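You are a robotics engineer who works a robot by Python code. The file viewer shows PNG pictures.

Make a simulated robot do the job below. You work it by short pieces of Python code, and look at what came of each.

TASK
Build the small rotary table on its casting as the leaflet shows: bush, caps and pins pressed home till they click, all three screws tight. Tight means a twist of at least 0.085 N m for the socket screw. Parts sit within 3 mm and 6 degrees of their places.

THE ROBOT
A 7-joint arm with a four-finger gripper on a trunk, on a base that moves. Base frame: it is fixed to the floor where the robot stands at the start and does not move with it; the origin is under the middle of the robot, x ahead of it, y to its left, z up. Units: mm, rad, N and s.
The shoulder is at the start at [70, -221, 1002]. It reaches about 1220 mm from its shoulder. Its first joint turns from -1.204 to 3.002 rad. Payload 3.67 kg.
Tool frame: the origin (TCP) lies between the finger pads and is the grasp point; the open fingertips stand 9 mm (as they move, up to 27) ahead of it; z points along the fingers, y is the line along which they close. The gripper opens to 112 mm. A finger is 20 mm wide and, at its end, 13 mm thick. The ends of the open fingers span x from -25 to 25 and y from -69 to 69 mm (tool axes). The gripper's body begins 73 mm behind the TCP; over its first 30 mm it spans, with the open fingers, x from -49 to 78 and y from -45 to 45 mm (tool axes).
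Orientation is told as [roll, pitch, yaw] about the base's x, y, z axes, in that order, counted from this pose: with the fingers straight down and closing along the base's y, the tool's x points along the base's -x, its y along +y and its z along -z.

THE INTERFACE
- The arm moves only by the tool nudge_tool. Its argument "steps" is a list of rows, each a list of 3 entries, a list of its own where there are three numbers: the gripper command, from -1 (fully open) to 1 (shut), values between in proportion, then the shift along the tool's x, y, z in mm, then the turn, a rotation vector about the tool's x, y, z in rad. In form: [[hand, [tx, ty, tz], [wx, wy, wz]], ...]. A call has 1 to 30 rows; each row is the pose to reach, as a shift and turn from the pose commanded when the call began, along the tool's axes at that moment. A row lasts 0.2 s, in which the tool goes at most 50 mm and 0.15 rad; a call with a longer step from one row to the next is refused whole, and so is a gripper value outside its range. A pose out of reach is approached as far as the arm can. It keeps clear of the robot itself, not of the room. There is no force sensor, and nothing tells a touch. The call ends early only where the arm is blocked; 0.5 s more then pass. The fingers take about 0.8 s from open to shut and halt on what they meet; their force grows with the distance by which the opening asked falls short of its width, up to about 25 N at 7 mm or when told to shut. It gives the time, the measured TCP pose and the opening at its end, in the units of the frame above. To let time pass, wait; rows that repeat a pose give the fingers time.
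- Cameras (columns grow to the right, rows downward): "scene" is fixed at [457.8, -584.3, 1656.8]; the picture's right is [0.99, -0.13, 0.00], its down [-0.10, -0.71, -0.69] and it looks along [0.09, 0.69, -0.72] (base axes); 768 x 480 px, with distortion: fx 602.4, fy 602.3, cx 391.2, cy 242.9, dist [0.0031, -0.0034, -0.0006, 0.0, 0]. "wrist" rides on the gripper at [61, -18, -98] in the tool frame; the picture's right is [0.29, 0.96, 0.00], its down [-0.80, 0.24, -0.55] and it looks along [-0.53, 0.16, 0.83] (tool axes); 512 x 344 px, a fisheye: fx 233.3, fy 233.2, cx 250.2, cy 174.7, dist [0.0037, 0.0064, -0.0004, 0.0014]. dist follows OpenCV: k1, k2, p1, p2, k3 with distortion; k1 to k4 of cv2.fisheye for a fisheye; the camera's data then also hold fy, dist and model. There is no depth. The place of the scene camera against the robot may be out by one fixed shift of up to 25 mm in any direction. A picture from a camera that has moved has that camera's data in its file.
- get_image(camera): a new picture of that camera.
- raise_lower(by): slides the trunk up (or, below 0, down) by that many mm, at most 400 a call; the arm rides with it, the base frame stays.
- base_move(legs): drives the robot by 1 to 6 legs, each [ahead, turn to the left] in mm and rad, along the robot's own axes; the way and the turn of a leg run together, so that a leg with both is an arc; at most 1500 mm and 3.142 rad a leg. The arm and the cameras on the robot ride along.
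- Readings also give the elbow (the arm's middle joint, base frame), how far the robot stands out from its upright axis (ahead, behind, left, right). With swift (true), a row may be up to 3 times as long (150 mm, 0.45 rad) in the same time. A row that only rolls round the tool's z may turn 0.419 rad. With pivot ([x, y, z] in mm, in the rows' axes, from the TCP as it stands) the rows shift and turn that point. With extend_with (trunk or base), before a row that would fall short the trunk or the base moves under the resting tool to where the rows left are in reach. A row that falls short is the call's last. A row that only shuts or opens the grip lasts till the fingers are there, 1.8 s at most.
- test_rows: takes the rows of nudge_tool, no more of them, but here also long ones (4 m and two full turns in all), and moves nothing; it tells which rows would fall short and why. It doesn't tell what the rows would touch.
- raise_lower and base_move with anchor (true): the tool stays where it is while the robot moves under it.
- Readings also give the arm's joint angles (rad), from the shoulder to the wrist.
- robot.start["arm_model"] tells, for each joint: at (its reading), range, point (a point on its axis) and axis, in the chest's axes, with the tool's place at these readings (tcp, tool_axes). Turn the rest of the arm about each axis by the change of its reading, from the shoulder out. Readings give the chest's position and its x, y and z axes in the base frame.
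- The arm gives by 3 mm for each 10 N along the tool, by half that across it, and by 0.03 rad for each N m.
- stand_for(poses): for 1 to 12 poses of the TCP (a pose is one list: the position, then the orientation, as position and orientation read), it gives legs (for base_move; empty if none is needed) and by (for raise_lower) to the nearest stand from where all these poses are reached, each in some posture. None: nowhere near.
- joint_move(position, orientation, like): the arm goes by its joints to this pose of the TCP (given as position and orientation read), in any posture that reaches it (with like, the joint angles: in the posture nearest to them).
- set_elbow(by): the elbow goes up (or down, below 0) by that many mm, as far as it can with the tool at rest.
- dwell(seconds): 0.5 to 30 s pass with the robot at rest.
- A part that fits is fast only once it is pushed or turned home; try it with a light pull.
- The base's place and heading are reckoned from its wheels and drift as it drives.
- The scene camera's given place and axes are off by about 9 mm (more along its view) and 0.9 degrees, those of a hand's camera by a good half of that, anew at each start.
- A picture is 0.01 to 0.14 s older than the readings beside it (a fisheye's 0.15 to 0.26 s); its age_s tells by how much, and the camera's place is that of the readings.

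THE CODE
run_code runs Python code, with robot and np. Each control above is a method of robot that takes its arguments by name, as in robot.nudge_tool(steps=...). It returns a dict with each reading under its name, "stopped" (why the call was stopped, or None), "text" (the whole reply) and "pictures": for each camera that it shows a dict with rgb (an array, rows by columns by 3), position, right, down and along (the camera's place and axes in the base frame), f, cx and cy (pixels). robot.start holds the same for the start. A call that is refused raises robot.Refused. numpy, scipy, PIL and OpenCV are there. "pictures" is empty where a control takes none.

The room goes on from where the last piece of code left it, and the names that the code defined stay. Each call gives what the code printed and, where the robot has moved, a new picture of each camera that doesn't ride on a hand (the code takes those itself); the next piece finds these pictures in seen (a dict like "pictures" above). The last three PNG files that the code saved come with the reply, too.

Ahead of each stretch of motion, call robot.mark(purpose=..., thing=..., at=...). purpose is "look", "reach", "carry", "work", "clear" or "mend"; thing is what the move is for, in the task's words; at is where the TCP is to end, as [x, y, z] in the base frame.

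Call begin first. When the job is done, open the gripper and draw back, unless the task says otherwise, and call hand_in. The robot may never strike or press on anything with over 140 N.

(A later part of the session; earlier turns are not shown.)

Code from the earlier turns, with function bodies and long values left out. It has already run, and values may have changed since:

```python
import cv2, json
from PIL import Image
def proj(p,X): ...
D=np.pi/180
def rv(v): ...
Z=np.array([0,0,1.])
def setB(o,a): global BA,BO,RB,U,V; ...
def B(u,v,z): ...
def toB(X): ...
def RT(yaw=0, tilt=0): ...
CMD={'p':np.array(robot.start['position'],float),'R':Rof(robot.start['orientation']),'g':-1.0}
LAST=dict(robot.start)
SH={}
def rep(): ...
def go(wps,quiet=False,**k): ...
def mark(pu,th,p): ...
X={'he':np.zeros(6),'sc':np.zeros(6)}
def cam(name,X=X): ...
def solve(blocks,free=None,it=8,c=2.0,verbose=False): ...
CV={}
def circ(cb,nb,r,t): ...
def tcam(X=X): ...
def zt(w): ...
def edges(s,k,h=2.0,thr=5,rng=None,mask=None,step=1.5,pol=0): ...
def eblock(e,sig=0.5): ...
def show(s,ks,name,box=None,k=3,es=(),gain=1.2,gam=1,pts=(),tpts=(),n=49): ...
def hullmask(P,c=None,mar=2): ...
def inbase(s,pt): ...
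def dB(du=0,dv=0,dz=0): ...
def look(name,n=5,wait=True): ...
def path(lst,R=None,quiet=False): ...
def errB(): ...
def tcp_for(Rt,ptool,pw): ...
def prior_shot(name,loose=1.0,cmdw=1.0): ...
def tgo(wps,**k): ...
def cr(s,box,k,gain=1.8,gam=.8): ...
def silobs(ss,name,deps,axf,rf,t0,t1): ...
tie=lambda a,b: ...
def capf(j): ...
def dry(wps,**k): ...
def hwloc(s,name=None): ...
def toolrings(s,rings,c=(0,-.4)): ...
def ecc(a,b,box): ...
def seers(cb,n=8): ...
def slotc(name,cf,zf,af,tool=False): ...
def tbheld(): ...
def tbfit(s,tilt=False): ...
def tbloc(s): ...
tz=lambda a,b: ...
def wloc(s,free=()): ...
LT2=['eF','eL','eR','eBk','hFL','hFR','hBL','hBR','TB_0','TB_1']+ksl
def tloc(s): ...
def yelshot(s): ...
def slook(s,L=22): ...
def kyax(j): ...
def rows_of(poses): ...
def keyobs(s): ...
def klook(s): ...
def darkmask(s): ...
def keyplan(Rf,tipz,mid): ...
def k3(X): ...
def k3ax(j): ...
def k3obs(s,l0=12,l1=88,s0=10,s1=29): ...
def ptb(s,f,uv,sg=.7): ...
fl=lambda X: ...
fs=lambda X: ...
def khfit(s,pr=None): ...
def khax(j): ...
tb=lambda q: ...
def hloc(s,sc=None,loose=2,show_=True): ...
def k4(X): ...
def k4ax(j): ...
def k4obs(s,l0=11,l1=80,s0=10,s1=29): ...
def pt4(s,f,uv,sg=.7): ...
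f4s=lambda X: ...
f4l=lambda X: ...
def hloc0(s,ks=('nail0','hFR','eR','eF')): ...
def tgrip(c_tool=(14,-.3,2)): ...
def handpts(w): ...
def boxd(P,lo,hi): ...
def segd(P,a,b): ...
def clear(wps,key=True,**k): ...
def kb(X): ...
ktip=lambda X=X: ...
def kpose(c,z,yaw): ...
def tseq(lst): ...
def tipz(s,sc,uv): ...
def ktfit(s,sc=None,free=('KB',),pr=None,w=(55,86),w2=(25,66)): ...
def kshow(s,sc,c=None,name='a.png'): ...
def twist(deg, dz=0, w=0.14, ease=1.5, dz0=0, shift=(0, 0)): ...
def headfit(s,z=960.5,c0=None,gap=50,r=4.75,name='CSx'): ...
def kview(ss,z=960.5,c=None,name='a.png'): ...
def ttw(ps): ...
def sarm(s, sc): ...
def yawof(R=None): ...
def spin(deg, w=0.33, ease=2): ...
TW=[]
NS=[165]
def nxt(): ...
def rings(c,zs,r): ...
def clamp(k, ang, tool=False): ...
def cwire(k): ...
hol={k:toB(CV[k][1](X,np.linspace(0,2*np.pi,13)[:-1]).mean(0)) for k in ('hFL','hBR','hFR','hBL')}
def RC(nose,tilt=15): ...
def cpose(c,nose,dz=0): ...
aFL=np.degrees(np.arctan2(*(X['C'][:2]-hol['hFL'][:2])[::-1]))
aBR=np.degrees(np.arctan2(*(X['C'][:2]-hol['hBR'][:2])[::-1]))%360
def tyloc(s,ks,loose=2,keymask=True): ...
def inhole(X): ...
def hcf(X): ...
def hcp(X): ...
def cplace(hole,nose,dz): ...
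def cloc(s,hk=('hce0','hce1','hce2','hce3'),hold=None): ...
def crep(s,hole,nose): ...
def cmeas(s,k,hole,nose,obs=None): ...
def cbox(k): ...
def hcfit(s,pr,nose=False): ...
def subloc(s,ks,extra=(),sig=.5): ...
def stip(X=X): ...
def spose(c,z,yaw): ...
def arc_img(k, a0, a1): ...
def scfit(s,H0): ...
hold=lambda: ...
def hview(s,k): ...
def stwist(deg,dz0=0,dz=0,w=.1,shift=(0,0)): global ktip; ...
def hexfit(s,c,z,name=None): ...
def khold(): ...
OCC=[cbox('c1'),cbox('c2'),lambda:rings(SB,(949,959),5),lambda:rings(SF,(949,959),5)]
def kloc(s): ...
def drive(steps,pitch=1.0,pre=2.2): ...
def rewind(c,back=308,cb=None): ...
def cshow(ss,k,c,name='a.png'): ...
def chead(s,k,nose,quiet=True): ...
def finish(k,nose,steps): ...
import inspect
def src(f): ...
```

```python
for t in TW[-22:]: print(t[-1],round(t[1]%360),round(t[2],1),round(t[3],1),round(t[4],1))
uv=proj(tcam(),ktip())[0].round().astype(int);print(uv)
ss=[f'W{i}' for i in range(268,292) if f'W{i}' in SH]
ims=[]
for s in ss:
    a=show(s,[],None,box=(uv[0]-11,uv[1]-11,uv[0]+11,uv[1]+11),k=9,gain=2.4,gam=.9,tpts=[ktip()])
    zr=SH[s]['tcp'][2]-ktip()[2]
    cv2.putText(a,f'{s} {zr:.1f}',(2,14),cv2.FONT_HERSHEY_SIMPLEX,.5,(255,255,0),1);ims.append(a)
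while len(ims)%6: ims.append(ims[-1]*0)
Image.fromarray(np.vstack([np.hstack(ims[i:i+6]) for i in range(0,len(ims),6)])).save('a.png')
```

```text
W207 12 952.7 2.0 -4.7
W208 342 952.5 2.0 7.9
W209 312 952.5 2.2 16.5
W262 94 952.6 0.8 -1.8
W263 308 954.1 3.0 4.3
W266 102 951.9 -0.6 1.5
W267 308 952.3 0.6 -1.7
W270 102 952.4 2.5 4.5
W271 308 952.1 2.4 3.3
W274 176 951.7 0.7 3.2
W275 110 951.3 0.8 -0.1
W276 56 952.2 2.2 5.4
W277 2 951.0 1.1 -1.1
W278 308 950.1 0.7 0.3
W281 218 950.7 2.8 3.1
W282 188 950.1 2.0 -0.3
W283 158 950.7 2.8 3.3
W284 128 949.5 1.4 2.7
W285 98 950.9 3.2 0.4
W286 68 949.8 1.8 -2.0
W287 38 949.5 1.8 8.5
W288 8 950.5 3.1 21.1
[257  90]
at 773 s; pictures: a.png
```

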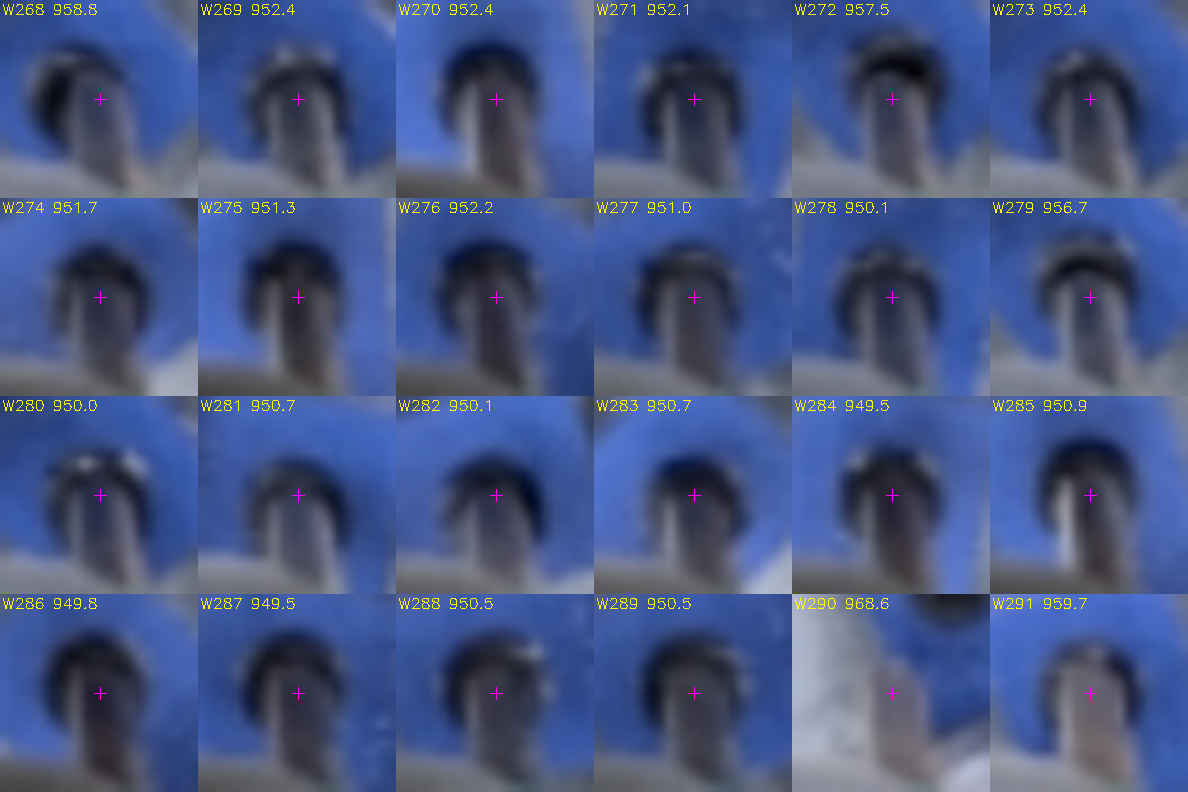

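```python
from scipy.ndimage import map_coordinates
def hring(s,c0=None):
    p=SH[s];im=p['rgb'].astype(float);bl=im[...,2]-(im[...,0]+im[...,1])/2
    uv=proj(tcam(),ktip())[0];c=uv+[0,-.6] if c0 is None else np.array(c0,float);r=5.6
    for it in range(4):
        P=[]
        for a in np.radians(np.arange(-115,116,8)):
            d=np.array([np.sin(a),-np.cos(a)]);t=np.arange(r-2.2,r+3.01,.1);q=c+t[:,None]*d;v=map_coordinates(bl,[q[:,1],q[:,0]],order=3,mode='nearest')
            lo=v[:22].min();hi=v[25:].max()
            if hi-lo<15: continue
            j=np.argmin(v[:22]);k=j+np.argmax(v[j:]>(lo+hi)/2);P.append(q[k])
        P=np.array(P)
        for k in range(10):
            d=P-c;n=np.linalg.norm(d,axis=1);res=n-r;w=1/(1+(res/.5)**2);J=np.c_[d/n[:,None],np.ones(len(n))]
            H=J.T@(J*w[:,None])+np.diag([0,0,6.]);g=J.T@(w*res)+np.array([0,0,6*(5.6-r)]);dx=np.linalg.solve(H,g);c=c+dx[:2];r+=dx[2]
    return c-uv,r,len(P),np.median(np.abs(res))
for s in ss:
    if s=='W290': continue
    o,r,n,e=hring(s);print(s,'%.1f'%(SH[s]['tcp'][2]-ktip()[2]),np.round(o,2),round(r,2),n,round(e,2))
print(CMD['R'].T@RB)
```

```text
W268 958.8 [-2.34 -0.31] 5.82 29 0.09
W269 952.4 [-0.16 -0.22] 5.83 29 0.1
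W270 952.4 [-0.71 -0.3 ] 5.82 29 0.1
W271 952.1 [-0.27  0.36] 5.92 29 0.1
W272 957.5 [ 0.32 -2.12] 5.72 29 0.08
W273 952.4 [-0.27  0.11] 5.92 29 0.09
W274 951.7 [-0.2 -0.1] 5.85 29 0.07
W275 951.3 [-0.61 -0.41] 5.79 29 0.09
W276 952.2 [-0.88 -0.29] 5.91 29 0.09
W277 951.0 [-0.68 -0.21] 5.87 29 0.1
W278 950.1 [-0.57 -0.01] 5.84 29 0.11
W279 956.7 [-0.42 -1.7 ] 5.81 29 0.1
W280 950.0 [-0.27  0.49] 5.94 29 0.1
W281 950.7 [-0.32  1.72] 5.83 29 0.1
W282 950.1 [-0.52  1.37] 5.76 29 0.06
W283 950.7 [0.03 1.39] 5.86 29 0.12
W284 949.5 [-0.21  0.24] 5.87 29 0.1
W285 950.9 [-0.25 -0.37] 5.85 29 0.11
W286 949.8 [-0.46 -1.13] 5.9 29 0.1
W287 949.5 [-0.59 -1.16] 5.85 29 0.1
W288 950.5 [-0.03 -0.98] 5.89 29 0.09
W289 950.5 [-0.08 -0.92] 5.85 29 0.02
W291 959.7 [ 0.   -0.37] 5.74 29 0.1
[[-1.   -0.09  0.  ]
 [-0.09  1.    0.  ]
 [ 0.    0.   -1.  ]]
at 773 s; pictures: none, as the robot has not moved
```

```python
mark('work','front-left clamp screw',dB(1.2,.6,-6))
path([(.8,.4,-.5),(1.2,.6,-1.5),(1.2,.6,-2.8),(1.2,.6,-3.6)],quiet=True)
ttw(twist(35,dz0=1.4,dz=1.6,w=.08))
s=nxt();look(s,wait=False);kloc(s);print(hring(s),LAST['position'][2]-ktip()[2],errB())
def hv(ss,name='a.png'):
    uv=proj(tcam(),ktip())[0].round().astype(int);ims=[]
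    for s in ss:
        a=show(s,[],None,box=(uv[0]-16,uv[1]-16,uv[0]+16,uv[1]+16),k=9,gain=2.4,gam=.9,tpts=[ktip()])
        cv2.putText(a,f"{s} {SH[s]['tcp'][2]-ktip()[2]:.1f}",(2,14),cv2.FONT_HERSHEY_SIMPLEX,.5,(255,255,0),1);ims.append(a)
    Image.fromarray(np.hstack(ims)).save(name)
hv(['W289','W291',s])
```

```text
t 776.8 cmd [ -33.19  -54.13 1050.59] err [-1.42  2.06  1.81] mrad [-4. -0. -2.] open 5.3 q [ 2.33 -0.18 -0.79  1.86 -2.29  0.93 -2.08]
W292 d [-1.6   0.41  5.24] mrad [-8.96  4.47 -6.97] sd [0.21 0.26 0.3 ] res 0.25
tip [-48.85 -46.77 958.92]
(array([-0.22, -0.56]), np.float64(5.788744769096514), 29, np.float64(0.09049387569154366)) 955.4981219624884 [-1.42  2.06  1.81]
at 777 s; pictures: scene, a.png
```

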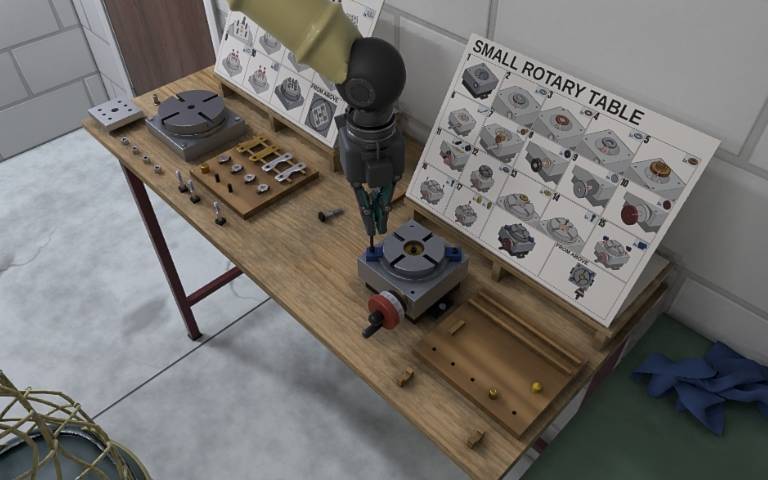

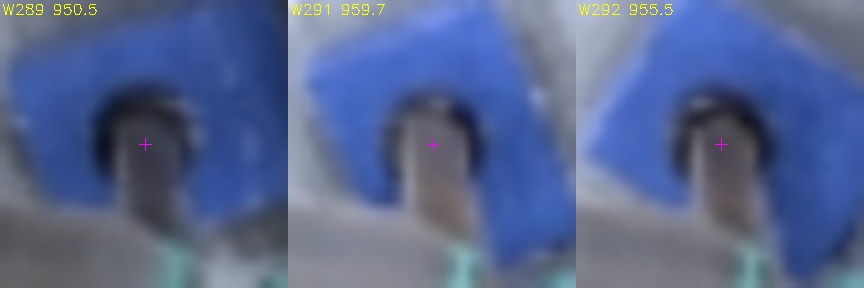

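```python
s=nxt();look(s,wait=True);es=kloc(s);print(hring(s),LAST['position'][2]-ktip()[2],errB())
uv=proj(cam(s),B(0,0,940))[0].round().astype(int)
a=show(s,LT2+[f'c2e{i}' for i in range(4)],None,box=(uv[0]-95,max(uv[1]-105,0),uv[0]+95,uv[1]+60),k=6,gain=1.7,es=es,n=25)
Image.fromarray(a).save('a.png')
print(X['c2'],X['c2a'])
```

```text
W293 d [-1.28  0.35  5.08] mrad [-9.2   7.15 -9.25] sd [0.21 0.26 0.3 ] res 0.27
tip [-48.76 -46.82 958.79]
(array([-0.28, -0.44]), np.float64(5.755110681074383), 29, np.float64(0.09445455347555942)) 955.4981219624884 [-1.18  2.38  1.81]
[-47.79 -45.81 948.65] [45.14]
at 777 s; pictures: scene, a.png
```

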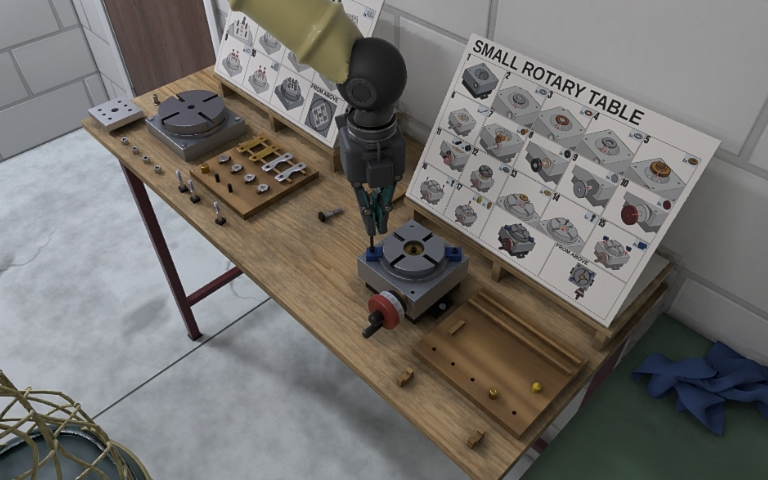

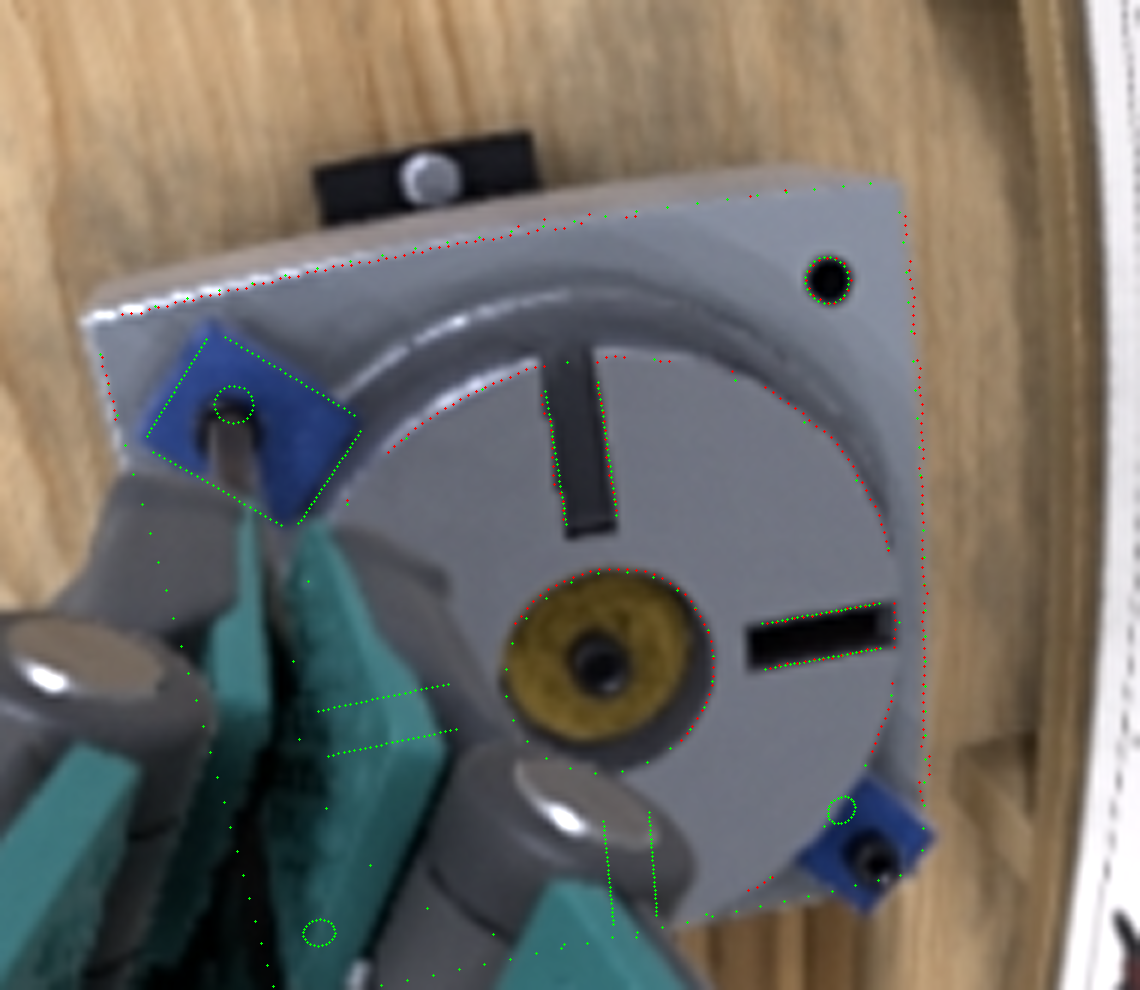

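```python
CV['brh']=([],lambda X,t:circ([hol['hBR'][0],hol['hBR'][1],953.0],Z,4.9,t),True)
print(hol, X['CS'])
def sloc(s,hold=None,ks=('hBL','hFR','sl0+1','sl0-1','sl1+1','sl1-1','sl2+1','sl2-1','sl3+1','sl3-1','TB_1'),cl=('c2','c1'),loose=1.5,quiet=False,extra=()):
    SH[s]['prior']=prior_shot(s,loose=loose);hm=SH[s]['mask']|(hullmask(hold,mar=2) if hold is not None else False);SH[s]['hmask']=hm
    tm=hullmask(np.vstack([CV[k][1](X,np.linspace(0,6.28,60)) for k in ('TB_0','TB_2','TB_3')]),cam(s),mar=3)
    cp=toB(cam(s)['position']);ck=[]
    for c in cl:
        for i in range(4):
            P=np.array([toB(p) for p in CV[f'{c}e{i}'][1](X,np.array([0,.5,1.]))]);m=P[1];allm=np.mean([toB(CV[f'{c}e{j}'][1](X,np.array([.5]))[0]) for j in range(4)],0);n=(m-allm)[:2]
            if n@(cp-m)[:2]<0: ck.append(f'{c}e{i}')   # edges whose wall is hidden
    for h in (2.5,1.5,1.2):
        es=[e for e in [edges(s,k,h,mask=hm|tm) if k[0]=='h' else edges(s,k,h) for k in list(ks)+ck] if e]
        sd=solve([SH[s]['prior']]+[eblock(e) for e in es]+list(extra),free=['T'+s],it=5)
    if not quiet: print(s,'d',X['T'+s][:3]@RB,'mrad',X['T'+s][3:]@RB,'sd',sd['T'+s][:3],'res',round(np.median(np.abs(np.concatenate([eblock(e)[1](X) for e in es])))*.5,2),[(e['k'],len(e['t'])) for e in es])
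    return es
for s in ['W290','W291','W292','W293','W289','W280','W279']:
    es=sloc(s,khold());print('  tip',inbase(s,ktip()),'read',SH[s]['tcp'][2]-ktip()[2])
```

```text
{'hFL': array([-47.79, -45.81, 935.31]), 'hBR': array([ 46.4 ,  48.64, 935.31]), 'hFR': array([ 49.74, -52.56, 935.31]), 'hBL': array([-51.02,  51.59, 935.31])} [-0.8   1.05]
W290 d [0.3  1.13 0.91] mrad [-1.37 -1.27  5.35] sd [0.32 0.26 0.58] res 0.11 [('hBL', 14), ('sl2+1', 11), ('sl2-1', 14), ('c2e0', 9), ('c2e1', 7), ('c2e2', 15)]
  tip [-36.48 -47.85 968.89] read 968.5981219624883
W291 d [-0.51  2.06 -1.38] mrad [-2.43 -1.53  1.62] sd [0.37 0.29 0.6 ] res 0.19 [('hBL', 14), ('sl2-1', 5), ('c2e0', 5), ('c2e1', 4)]
  tip [-48.42 -45.21 958.89] read 959.6981219624882
W292 d [-0.07  0.9   2.03] mrad [-5.27  1.03 -0.27] sd [0.22 0.23 0.42] res 0.2 [('hBL', 16), ('sl1+1', 13), ('sl1-1', 13), ('sl2+1', 15), ('sl2-1', 15), ('TB_1', 40), ('c2e1', 11), ('c1e2', 9), ('c1e3', 10)]
  tip [-47.03 -46.02 955.69] read 955.4981219624884
W293 d [0.4  0.88 1.67] mrad [-5.66  3.21 -1.31] sd [0.22 0.23 0.42] res 0.2 [('hBL', 16), ('sl1+1', 13), ('sl1-1', 13), ('sl2+1', 15), ('sl2-1', 15), ('TB_1', 40), ('c2e1', 11), ('c1e2', 9), ('c1e3', 10)]
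  tip [-46.77 -46.05 955.35] read 955.4981219624884
W289 d [-0.15  0.1   2.73] mrad [ 4.13 -4.51 13.64] sd [0.16 0.18 0.34] res 0.14 [('hBL', 15), ('sl0+1', 17), ('sl0-1', 17), ('sl1+1', 16), ('sl1-1', 16), ('sl2+1', 14), ('sl2-1', 14), ('sl3+1', 15), ('sl3-1', 15), ('TB_1', 83), ('c2e2', 13), ('c2e3', 12), ('c1e0', 7), ('c1e1', 5), ('c1e3', 4)]
  tip [ 45.66  48.65 950.04] read 950.4981219624884
W280 d [ 0.57 -0.72  1.74] mrad [ 0.23 -3.19 -3.08] sd [0.18 0.18 0.35] res 0.12 [('hFR', 12), ('sl0+1', 16), ('sl0-1', 16), ('sl1+1', 18), ('sl1-1', 18), ('sl3+1', 16), ('sl3-1', 16), ('TB_1', 89), ('c1e3', 6)]
  tip [ 46.07  47.94 949.99] read 949.9981219624884
W279 d [ 1.08 -0.45 -0.76] mrad [ 0.95 -0.82 -2.33] sd [0.19 0.19 0.36] res 0.12 [('hFR', 12), ('sl0+1', 16), ('sl0-1', 16), ('sl1+1', 18), ('sl1-1', 18), ('sl3+1', 15), ('sl3-1', 15), ('TB_1', 87), ('c1e2', 6), ('c1e3', 7)]
  tip [ 47.15  47.91 955.33] read 956.6981219624882
at 777 s; pictures: none, as the robot has not moved
```

```python
kloc0=kloc
def kloc(s):
    es=sloc(s,khold(),quiet=True);print(s,'d',X['T'+s][:3]@RB,'mrad',X['T'+s][3:]@RB,'tip',inbase(s,ktip()));return es
mark('work','front-left clamp screw',kpose((-47.4,-46.4),952.9,-52)[0])
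ps=twist(146,dz=.4,dz0=.2,w=.147,ease=2,shift=(-.4,.6));ttw(ps)
s=nxt();look(s,wait=False);kloc(s);print(hring(s),LAST['position'][2]-ktip()[2])
s1=s
print(drive([146]));print(hring(TW[-1][-1]))
hv([s1,TW[-1][-1]])
```

```text
t 781.6 cmd [ -62.91  -47.05 1049.99] err [-0.75  0.04  0.11] mrad [ 1.  6. -1.] open 5.3 q [ 2.29 -0.26 -0.83  1.87 -2.21  0.99  0.45]
W294 d [-0.32 -0.44  0.69] mrad [-1.66  6.34  4.22] tip [-48.2  -46.35 953.67]
(array([-0.12, -0.62]), np.float64(5.863562642460676), 29, np.float64(0.0920716498189913)) 953.1981219624882
W295 yaw 308 tip [-47.76 -44.69 952.23] read z 953.3 preload 0.9 lag read -1 cam 1.6 open 5.3 q7 2.902
done
(array([-0.85, -0.46]), np.float64(5.822271891092136), 29, np.float64(0.0964812140053315))
at 786 s; pictures: scene, a.png
```

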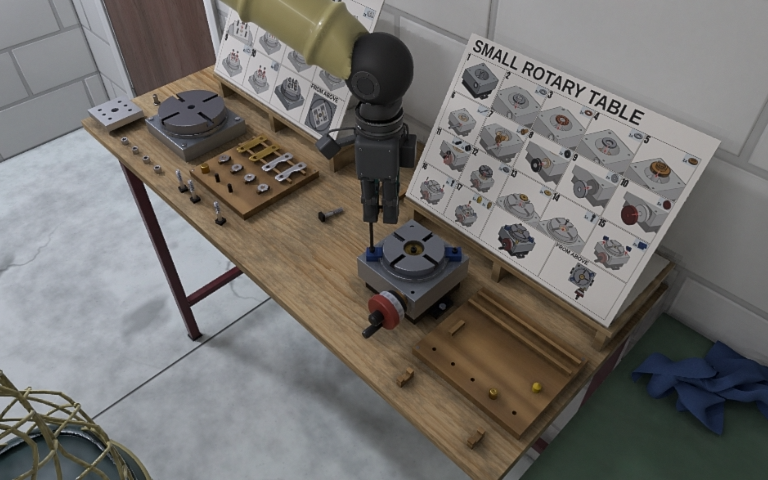

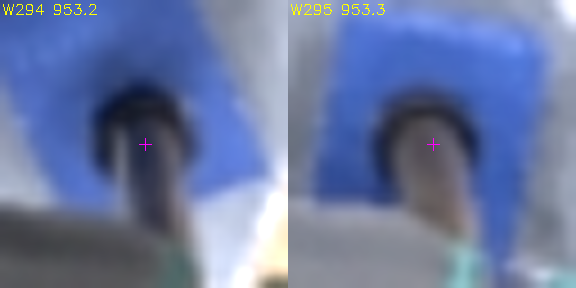

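```python
def hoff(s,h):
    o=hring(s)[0]-np.array([-.35,-.4-.28*h]);t=(o[0]*np.array([.29,.96])+o[1]*np.array([-.96,.29]))/1.16
    return (SH[s]['Rt']@np.r_[t,0]@RB)[:2]
def rewind2(c,back=308):
    y=yawof();tc=toB(CMD['p']+CMD['R']@ktip());zf=TW[-1][2]
    go([kpose(tc[:2],zf+6.0,y+5)+(None,3)],quiet=True)
    spin(-(back-5))
    s=nxt();look(s);kloc(s);tp=inbase(s,ktip());d1=np.array(c)-tp[:2];h=LAST['position'][2]-ktip()[2]-zf;d2=hoff(s,h);d=.35*d1+.65*d2;print('d',d1,d2,'h',h)
    if np.linalg.norm(d)>3.5 or np.linalg.norm(d1-d2)>2.2: return s,None
    s0=s
    path([(d[0]*.6,d[1]*.6,-.6),(*d,-1.6),(*d,-2.8),(*d,-4.2),(*d,-h+.6),(*d,-h-1.2)],quiet=True)
    s=nxt();look(s);kloc(s);zr=LAST['position'][2]-ktip()[2];print('floor was %.1f now %.1f'%(zf,zr),hring(s)[:2]);hv([s0,s])
    return s,zr-zf
cFL=(-47.7,-45.8)
mark('work','front-left clamp screw',kpose(cFL,952,256)[0])
print(rewind2(cFL))
```

```text
t 792.1 cmd [ -31.99  -49.46 1056.2 ] err [-1.49  0.95 -0.4 ] mrad [-1.  7.  1.] open 5.3 q [ 2.43 -0.07 -0.67  1.84 -2.49  0.85 -2.22]
W296 d [-0.02  0.49  1.06] mrad [-2.05  4.96  1.42] tip [-47.77 -45.54 960.43]
d [ 0.07 -0.26] [ 1.01 -0.48] h 5.599999999999909
W297 d [-0.06  0.46  1.86] mrad [-1.05  5.28  0.84] tip [-47.16 -45.86 954.43]
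floor was 953.3 now 952.9 (array([-0.29, -0.14]), np.float64(5.825509783399213))
('W297', np.float64(-0.40000000000009095))
at 795 s; pictures: scene, a.png
```

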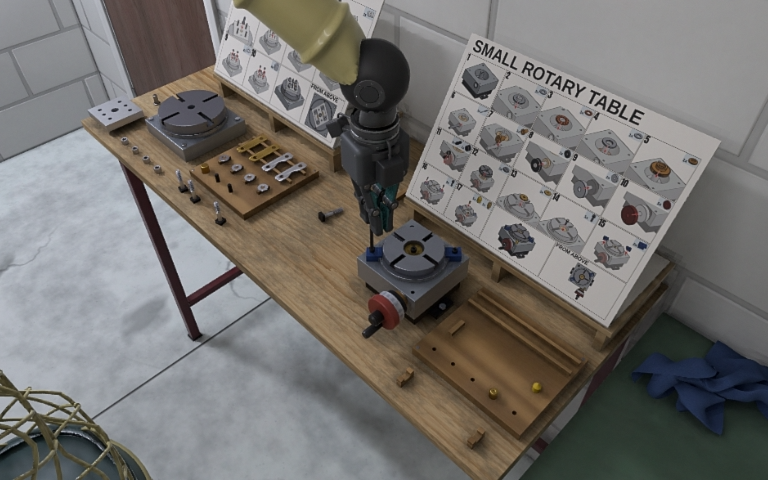

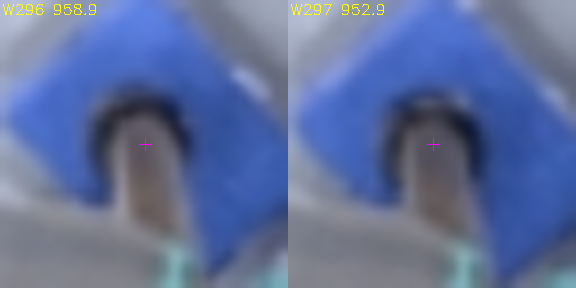

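```python
r=drive([154,154]);print(r)
if r=='done': print(rewind2(cFL))
```

```text
W298 yaw 102 tip [-47.4  -46.68 953.01] read z 953.7 preload 1.9 lag read 1 cam -0.3 open 5.3 q7 0.297
W299 yaw 308 tip [-47.67 -45.7  952.33] read z 951.8 preload 0.6 lag read 1 cam 2.9 open 5.3 q7 2.885
done
t 809.6 cmd [ -31.31  -49.86 1054.7 ] err [-0.99  2.21  0.6 ] mrad [-6.  0.  5.] open 5.3 q [ 2.42 -0.07 -0.67  1.84 -2.49  0.85 -2.22]
W300 d [-0.04  1.04  1.42] mrad [-3.44  3.77  2.94] tip [-47.   -45.55 959.26]
d [-0.7  -0.25] [ 0.61 -0.31] h 6.7000000000000455
W301 d [0.31 0.75 3.24] mrad [0.37 9.97 3.7 ] tip [-47.11 -45.77 953.29]
floor was 951.8 now 952.2 (array([-0.28, -0.12]), np.float64(5.809848086257533))
('W301', np.float64(0.3999999999998636))
at 812 s; pictures: scene, a.png
```

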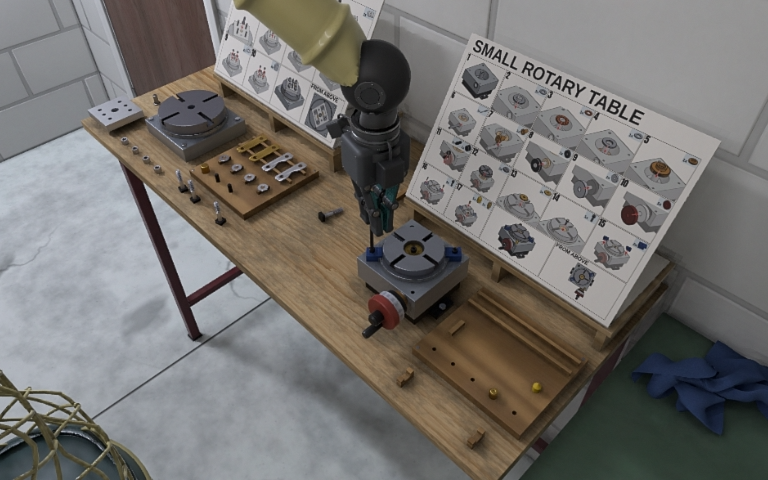

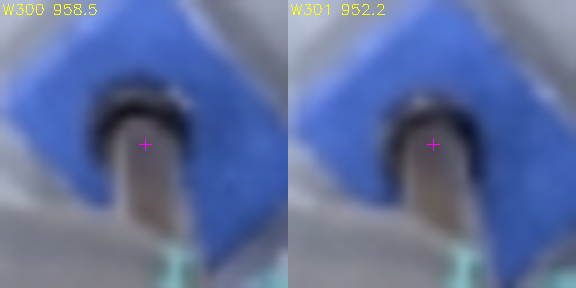

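```python
r=drive([154,154]);print(r,chead(TW[-1][-1],'c2',aFL))
if r=='done': print(rewind2(cFL))
```

```text
W302 yaw 102 tip [-47.23 -46.51 951.85] read z 951.7 preload 2.2 lag read -1 cam 5.3 open 5.3 q7 0.288
W303 yaw 308 tip [-47.55 -45.36 950.85] read z 950.9 preload 1.8 lag read 0 cam 3.1 open 5.3 q7 2.89
done -2.121648443627514
t 827.4 cmd [ -31.17  -50.15 1053.8 ] err [-1.76  0.57  0.1 ] mrad [-4.  3. -0.] open 5.3 q [ 2.42 -0.07 -0.67  1.85 -2.49  0.84 -2.22]
W304 d [-0.23  0.84  1.17] mrad [-2.32  2.9  -1.09] tip [-46.95 -45.86 958.1 ]
d [-0.75  0.06] [0.44 0.06] h 6.2999999999999545
W305 d [0.29 0.63 2.86] mrad [ 0.72 11.52  0.28] tip [-47.24 -45.74 952.44]
floor was 950.9 now 951.5 (array([-0.34, -0.05]), np.float64(5.751654128497112))
('W305', np.float64(0.6000000000001364))
at 830 s; pictures: scene, a.png
```

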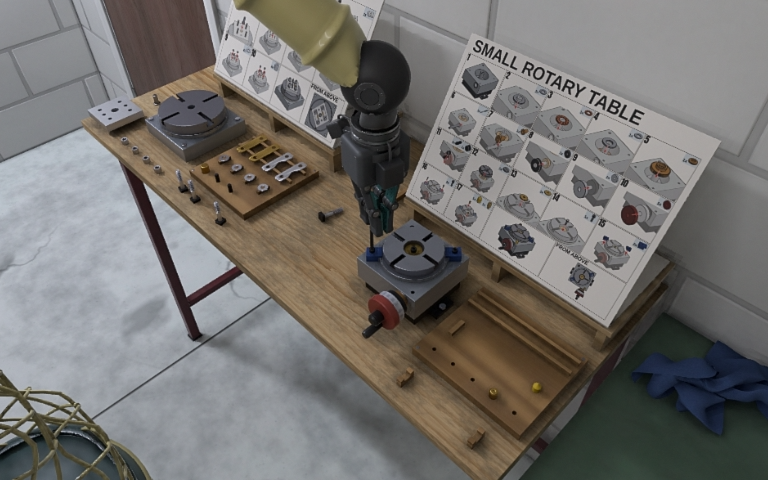

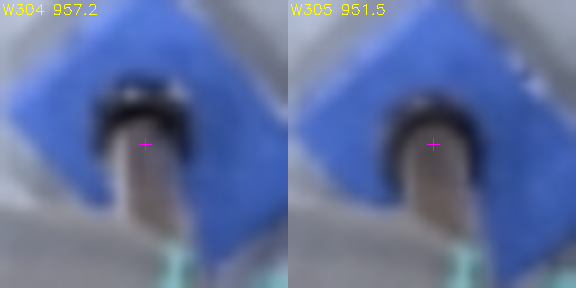

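```python
r=finish('c2',aFL,[78,62,56,56,56]);print(r)
if r=='done' and abs((yawof()+52+180)%360-180)<3: print(rewind2(cFL))
```

```text
W306 yaw 178 tip [-46.72 -46.08 951.08] read z 951.5 preload 2.4 lag read -3 cam -1.2 open 5.3 q7 -1.065
   clamp heading -3.7
W307 yaw 116 tip [-47.29 -46.37 951.13] read z 950.2 preload 1.1 lag read 4 cam 10.9 open 5.3 q7 0.054
   clamp heading -1.1
W308 yaw 60 tip [-47.81 -46.27 950.93] read z 950.0 preload 1.4 lag read -3 cam 11.7 open 5.3 q7 1.038
   clamp heading 3.3
W309 yaw 4 tip [-47.58 -46.1  951.  ] read z 951.4 preload 3.3 lag read -4 cam -5.8 open 5.3 q7 2.005
   clamp heading 0.3
W310 yaw 308 tip [-47.6  -45.16 949.82] read z 950.2 preload 1.9 lag read -2 cam 0.7 open 5.3 q7 2.897
   clamp heading -1.9
done
t 846.9 cmd [ -31.14  -50.09 1053.1 ] err [-0.3   1.76 -1.1 ] mrad [-4.  5. -3.] open 5.3 q [ 2.44 -0.06 -0.65  1.85 -2.52  0.83 -2.2 ]
W311 d [0.14 1.01 0.67] mrad [-3.32  4.36 -3.  ] tip [-46.68 -45.7  956.93]
d [-1.02 -0.1 ] [ 0.07 -0.01] h 4.800000000000182
W312 d [-0.01  0.71  1.37] mrad [-0.71  9.07 -3.59] tip [-47.6  -45.78 951.71]
floor was 950.2 now 951.3 (array([-0.28,  0.45]), np.float64(5.903239492482546))
('W312', np.float64(1.1000000000001364))
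at 849 s; pictures: scene, a.png
```

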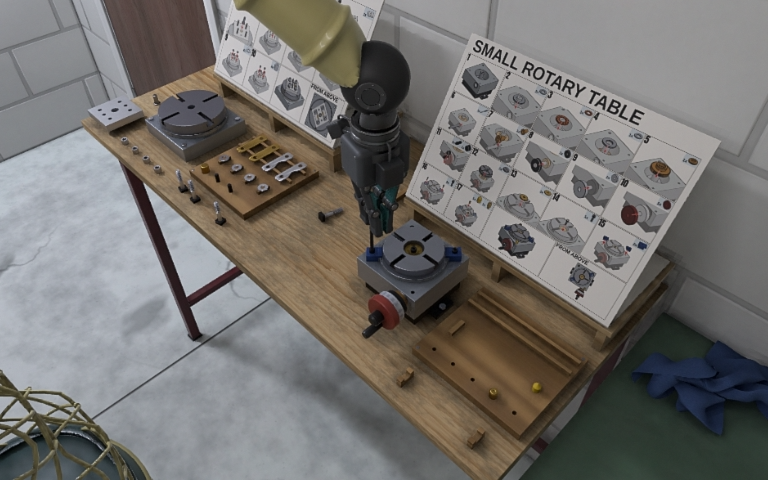

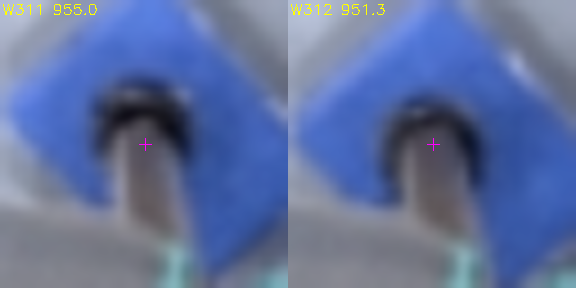

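```python
r=finish('c2',aFL,[38]+[30]*9);print(r);hv([t[-1] for t in TW[-3:]])
```

```text
W313 yaw 218 tip [-47.38 -45.73 950.68] read z 951.3 preload 1.5 lag read 2 cam 9.1 open 5.3 q7 -1.684
   clamp heading -3.0
W314 yaw 188 tip [-46.64 -45.77 949.96] read z 951.2 preload 1.8 lag read -1 cam 5.8 open 5.3 q7 -1.244
   clamp heading 0.7
W315 yaw 158 tip [-46.67 -46.36 949.1 ] read z 950.7 preload 1.6 lag read -2 cam 3.1 open 5.3 q7 -0.71
   clamp heading 0.4
W316 yaw 128 tip [-47.46 -46.28 949.46] read z 950.0 preload 1.3 lag read 4 cam 18.1 open 5.3 q7 -0.166
   clamp heading -0.9
W317 yaw 98 tip [-47.92 -46.71 950.59] read z 951.1 preload 2.8 lag read -1 cam 2.2 open 5.3 q7 0.367
   clamp heading 0.2
W318 yaw 68 tip [-48.26 -46.17 950.09] read z 949.6 preload 1.1 lag read -0 cam 7.4 open 5.3 q7 0.906
   clamp heading 3.2
W319 yaw 38 tip [-48.4  -45.76 950.76] read z 950.5 preload 2.4 lag read 6 cam 19.4 open 5.3 q7 1.422
   clamp heading -0.9
W320 yaw 8 tip [-47.66 -45.39 950.51] read z 950.5 preload 2.3 lag read 17 cam 14.8 open 5.3 q7 1.906
   clamp heading -1.3
load
at 861 s; pictures: scene, a.png
```

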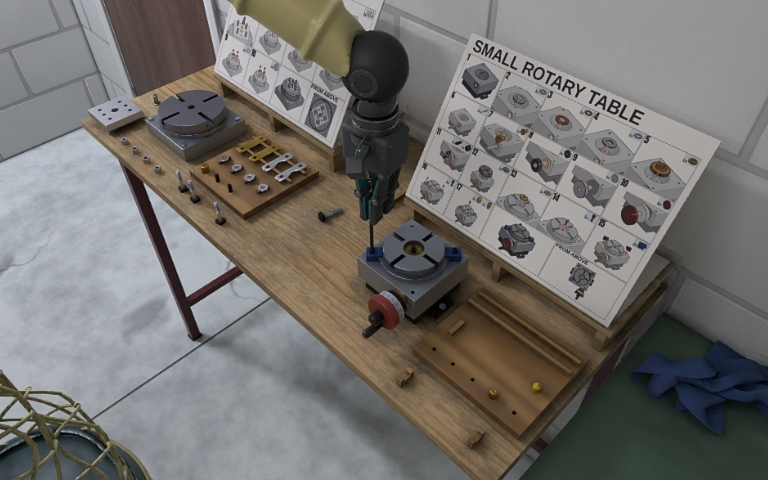

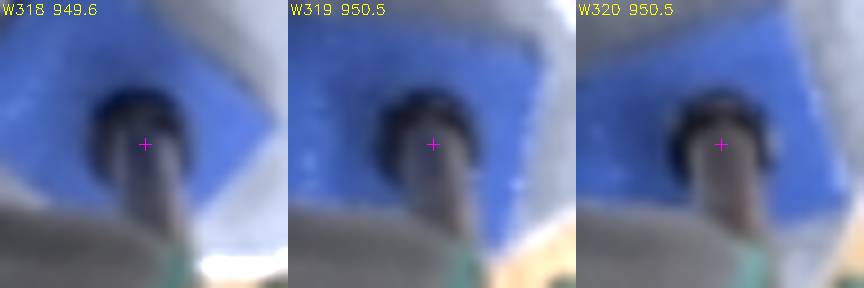

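```python
s=nxt();look(s);kloc(s);rep();print(chead(s,'c2',aFL),chead(s,'c1',aBR))
kloc0(s)
uv=proj(cam(s),B(0,0,940))[0].round().astype(int)
show(s,[f'c{j}e{i}' for i in range(4) for j in (1,2)],'a.png',box=(100,0,400,240),k=4,gain=1.7,n=9)
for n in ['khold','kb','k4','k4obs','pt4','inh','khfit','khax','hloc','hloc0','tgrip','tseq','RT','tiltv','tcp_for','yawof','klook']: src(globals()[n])
```

```text
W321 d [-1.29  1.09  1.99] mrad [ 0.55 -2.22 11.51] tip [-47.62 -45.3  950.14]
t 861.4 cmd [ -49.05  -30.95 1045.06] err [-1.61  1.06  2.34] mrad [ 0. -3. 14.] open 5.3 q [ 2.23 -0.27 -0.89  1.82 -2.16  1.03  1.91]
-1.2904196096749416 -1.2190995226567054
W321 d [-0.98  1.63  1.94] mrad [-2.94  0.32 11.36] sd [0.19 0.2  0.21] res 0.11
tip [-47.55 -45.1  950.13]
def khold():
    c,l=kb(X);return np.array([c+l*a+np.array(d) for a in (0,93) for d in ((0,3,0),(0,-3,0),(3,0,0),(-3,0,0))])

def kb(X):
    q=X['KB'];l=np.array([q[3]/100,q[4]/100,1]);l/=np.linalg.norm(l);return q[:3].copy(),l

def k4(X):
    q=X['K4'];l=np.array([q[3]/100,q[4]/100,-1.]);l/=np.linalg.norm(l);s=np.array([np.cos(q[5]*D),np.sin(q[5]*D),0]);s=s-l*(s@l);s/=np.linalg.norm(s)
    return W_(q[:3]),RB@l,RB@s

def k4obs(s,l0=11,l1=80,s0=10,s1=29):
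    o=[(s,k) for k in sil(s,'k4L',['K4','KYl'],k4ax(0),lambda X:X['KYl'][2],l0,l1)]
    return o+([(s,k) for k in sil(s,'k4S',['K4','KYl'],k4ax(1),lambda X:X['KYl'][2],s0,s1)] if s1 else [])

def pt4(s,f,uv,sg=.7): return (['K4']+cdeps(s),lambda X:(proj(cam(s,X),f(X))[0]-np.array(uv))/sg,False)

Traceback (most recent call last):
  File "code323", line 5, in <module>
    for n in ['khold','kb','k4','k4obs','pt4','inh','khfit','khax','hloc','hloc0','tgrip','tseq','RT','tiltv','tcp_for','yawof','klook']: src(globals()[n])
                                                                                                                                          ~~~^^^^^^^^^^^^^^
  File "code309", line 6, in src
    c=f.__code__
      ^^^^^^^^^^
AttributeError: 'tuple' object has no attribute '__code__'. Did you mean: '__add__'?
at 861 s; pictures: scene, a.png
```

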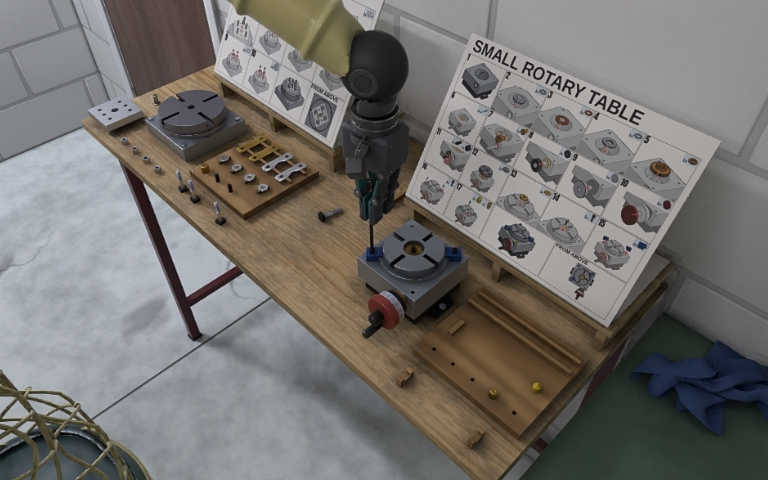

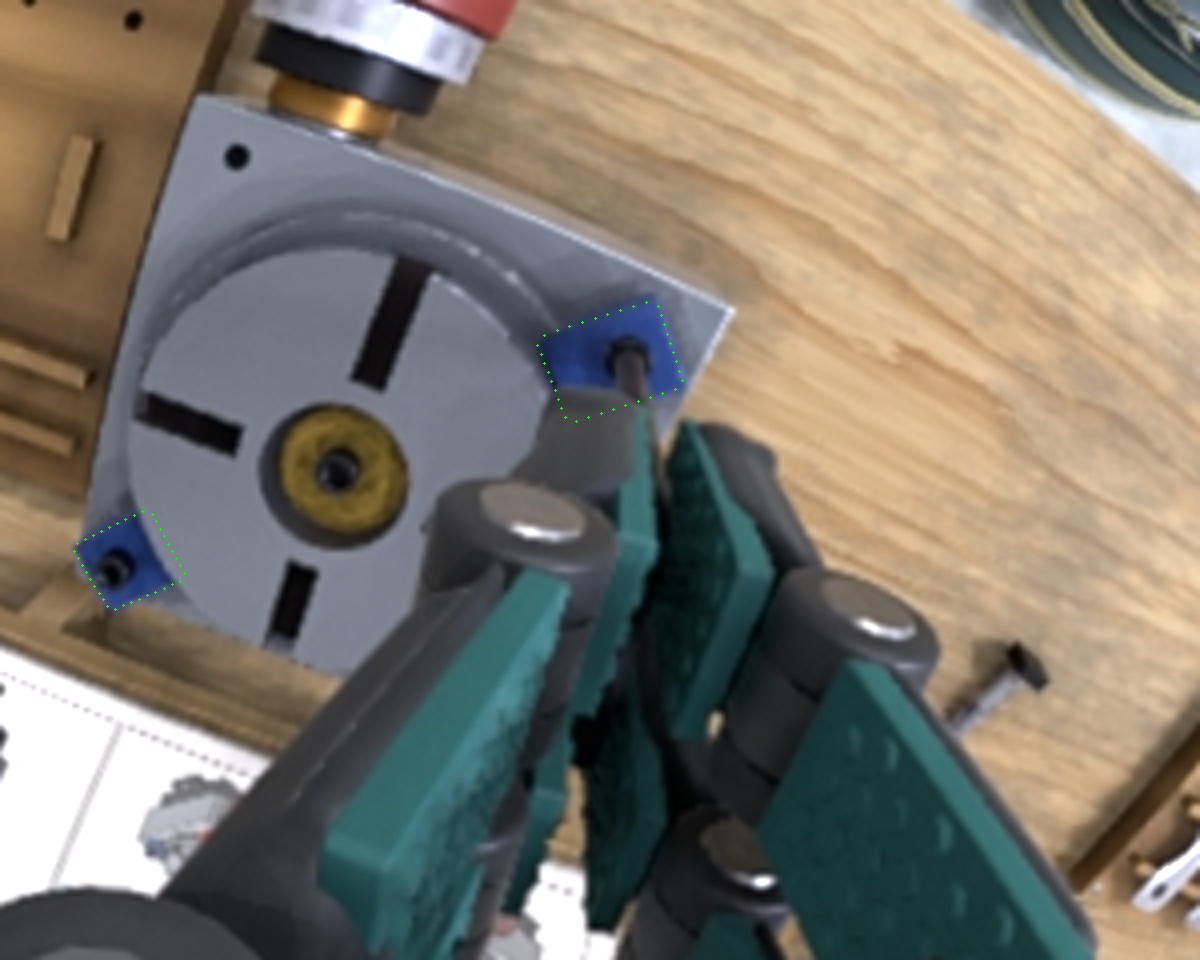

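```python
tc=toB(CMD['p']+CMD['R']@ktip());print(tc,yawof())
TH=X['TH']
wp=[kpose(tc[:2]+[0,.3],953,yawof()+6)+(None,3),kpose(tc[:2]+[0,.3],962,yawof()+6)+(None,6),kpose((-38,-48),982,20)+(None,20),kpose((105,-68),980,52)+(None,32),kpose(TH+[0,-.8],915,60)+(None,28),kpose(TH+[0,-.8],881.5,60)+(None,14)]
print(dry(wp));print(clear(wp,key=False))
mark('carry','hex key',wp[-1][0]);tgo(wp)
s=nxt();look(s);es=tyloc(s,['nail0','TH1_0','TH3_0','PH_0','OL_0','hFR']);print([(e['k'],len(e['t'])) for e in es])
show(s,['nail0','TH_0','TH1_0','TH3_0','PH_0','OL_0','PT_0','hFR'],'a.png',box=(100,0,420,220),k=4,gain=1.7,n=13,tpts=[ktip()])
```

```text
[-46.72 -46.48 948.15] 7.999999999999915
(16, 'every row is in reach')
{'bench': (93.5, 15), 'cast': (55.0, 15), 'table': (62.2, 0), 'handle': (81.5, 15), 'tray': (78.5, 15), 'cl1': (103.3, 15), 'cl2': (72.0, 0), 'sc2': (62.2, 0), 'sc1': (112.5, 0), 'hw': (55.6, 15), 'leaf': (143.9, 0)}
t 865.0 cmd [142.09 -66.3  978.4 ] err [-0.77  1.14  0.2 ] mrad [ 0.  2. -3.] open 5.3 q [ 2.25  0.17 -0.81  1.68 -2.41  0.84  0.96]
W322 tcp [140.83 -65.41 978.41] d [-1.26  0.89  0.01] mrad [ 0.45  3.38 -2.84] sd [0.33 0.3  0.86 2.63 2.63 2.66] res 0.0766812293223825
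tip [154.16 -73.13 881.46]
[('TH3_0', 15), ('OL_0', 6)]
at 865 s; pictures: scene, a.png
```

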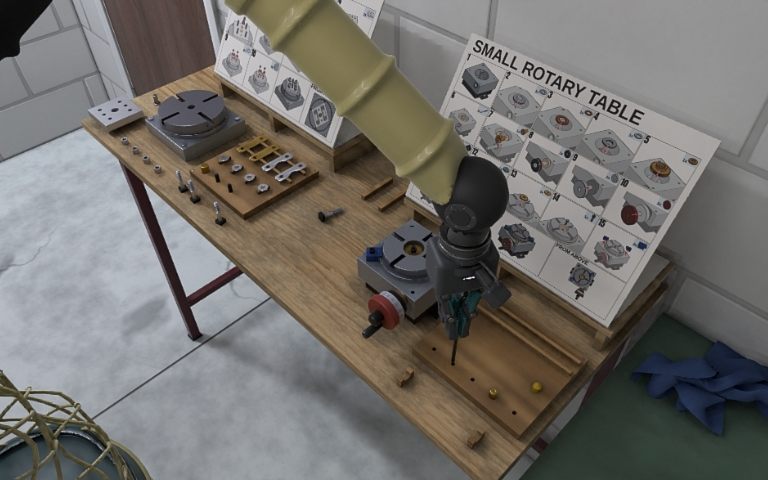

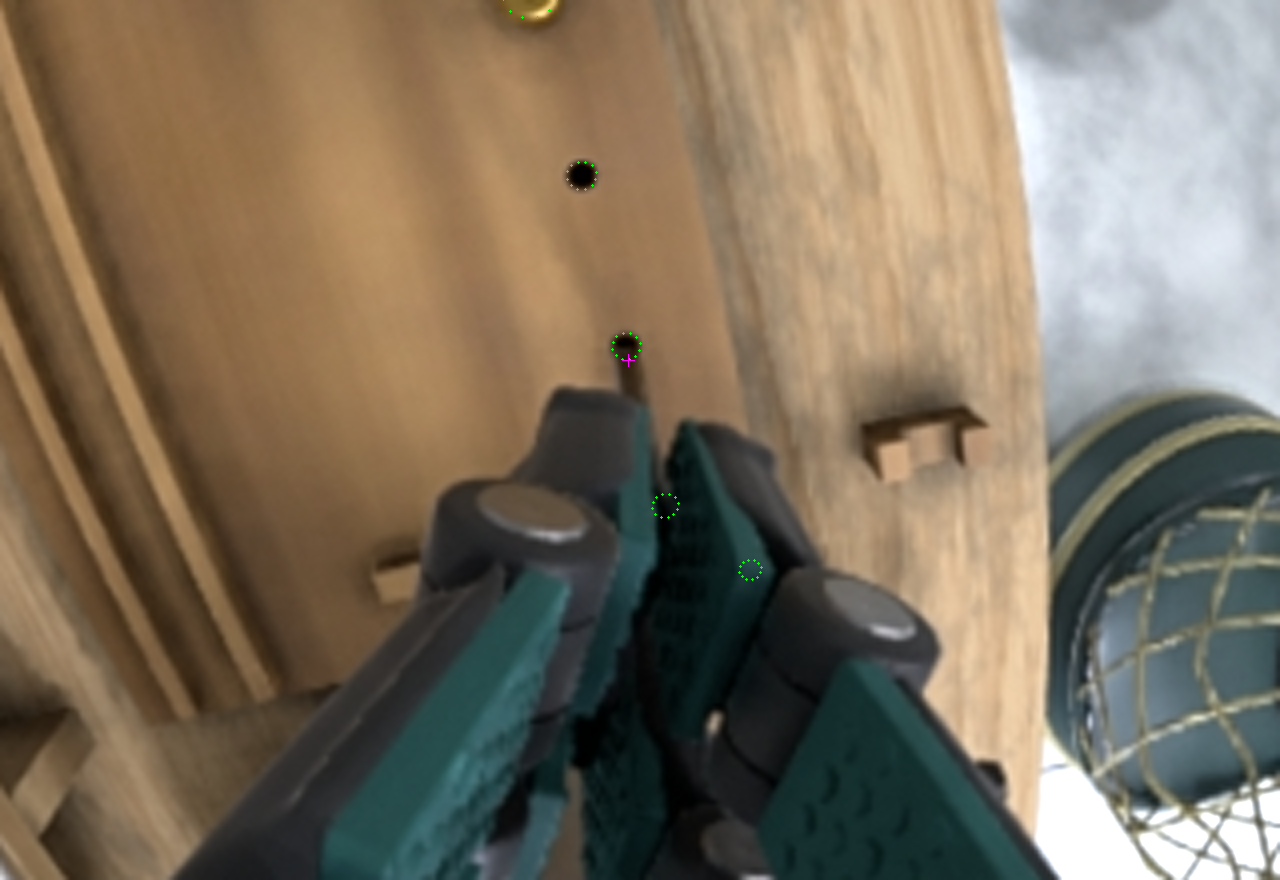

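```python
d=TH-inbase(s,ktip())[:2];d[0]-=.2;print(d)
mark('carry','hex key',dB(*d,-19))
p0=CMD['p'].copy()
rows=[(d[0]*.7,d[1]*.7,-1.5),(d[0],d[1],-4),(d[0],d[1],-6),(d[0]+.35,d[1],-7.5),(d[0],d[1]+.35,-9),(d[0]-.3,d[1],-10.5),(d[0],d[1],-12)]
path(rows)
s2=nxt();look(s2);tyloc(s2,['TH3_0','OL_0']);print(errB())
hv([s,s2])
```

```text
[ 1.41 -0.1 ]
t 867.1 cmd [143.5 -66.4 966.4] err [-1.89  0.63 -0.2 ] mrad [ 1.  4. -3.] open 5.3 q [ 2.24  0.18 -0.81  1.68 -2.4   0.82  0.95]
W323 tcp [141.9  -65.84 965.53] d [-1.6   0.56 -0.88] mrad [-4.53 -0.77  3.98] sd [0.3  0.27 0.83 2.65 2.65 2.67] res 0.07893400129172498
tip [155.67 -73.94 868.67]
[-2.59  1.69 -1.7 ]
at 868 s; pictures: scene, a.png
```

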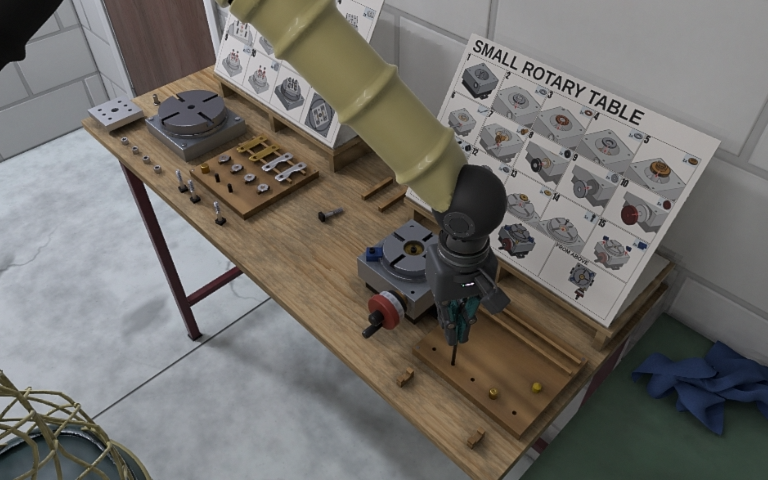

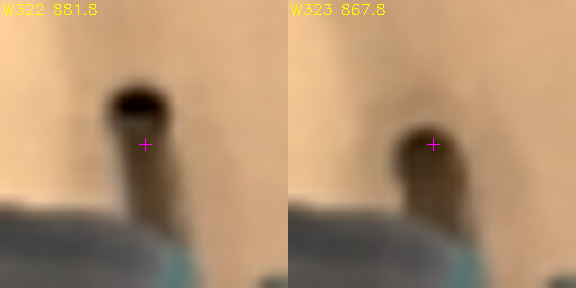

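```python
print([(w,round(zt(w),1)) for w in (0,5,12,13,20,24,30)])
tc=toB(CMD['p']+CMD['R']@ktip());print(tc)
ld=RB@np.array([np.cos(150*D),np.sin(150*D),0]);ax=np.cross(Z,ld)
def leanpose(deg,ztip):
    p,R=kpose(tc[:2]+[0.1,.3],ztip,60);c=B(tc[0]+.1,tc[1]+.3,868.5);Q=rv(ax*deg*D);return c+Q@(p-c),Q@R
a=leanpose(0,864.5);b=leanpose(4.8,862.7)
mark('carry','hex key',b[0]);tgo([a+(None,4),b+(None,4)],w=.03,blend=1)
s=nxt();look(s,wait=False);tyloc(s,['TH3_0','OL_0'])
up=-b[1][:,2]
Ro=RT(60);pO=tcp_for(Ro,(16.5,-.3,0),B(*X['OL'],904.7))
wp=[(b[0]+up*34,b[1],None,22),(pO+Z*85+RB@np.array([-20,0,0]),Ro,26,30),(pO+Z*26+RB@np.array([1,-.8,0]),Ro,None,22)]
print(toB(b[0]),toB(pO),dry(wp))
```

```text
[(0, np.float64(24.9)), (5, np.float64(25.6)), (12, np.float64(26.3)), (13, np.float64(26.3)), (20, np.float64(26.8)), (24, np.float64(26.9)), (30, np.float64(27.0))]
[157.17 -74.12 869.5 ]
t 869.2 cmd [137.04 -62.31 957.97] err [-2.39  0.97 -0.07] mrad [-2. -4.  2.] open 5.3 q [ 2.19  0.12 -0.81  1.68 -2.42  0.79  1.  ]
W324 tcp [135.4  -61.58 957.01] d [-1.64  0.73 -0.96] mrad [-1.94 -2.67  2.31] sd [0.29 0.28 1.04 2.66 2.66 2.69] res 0.06582638382983251
tip [156.33 -73.47 861.84]
[137.04 -62.31 957.97] [216.99 -64.79 904.7 ] (8, 'every row is in reach')
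at 869 s; pictures: scene
```

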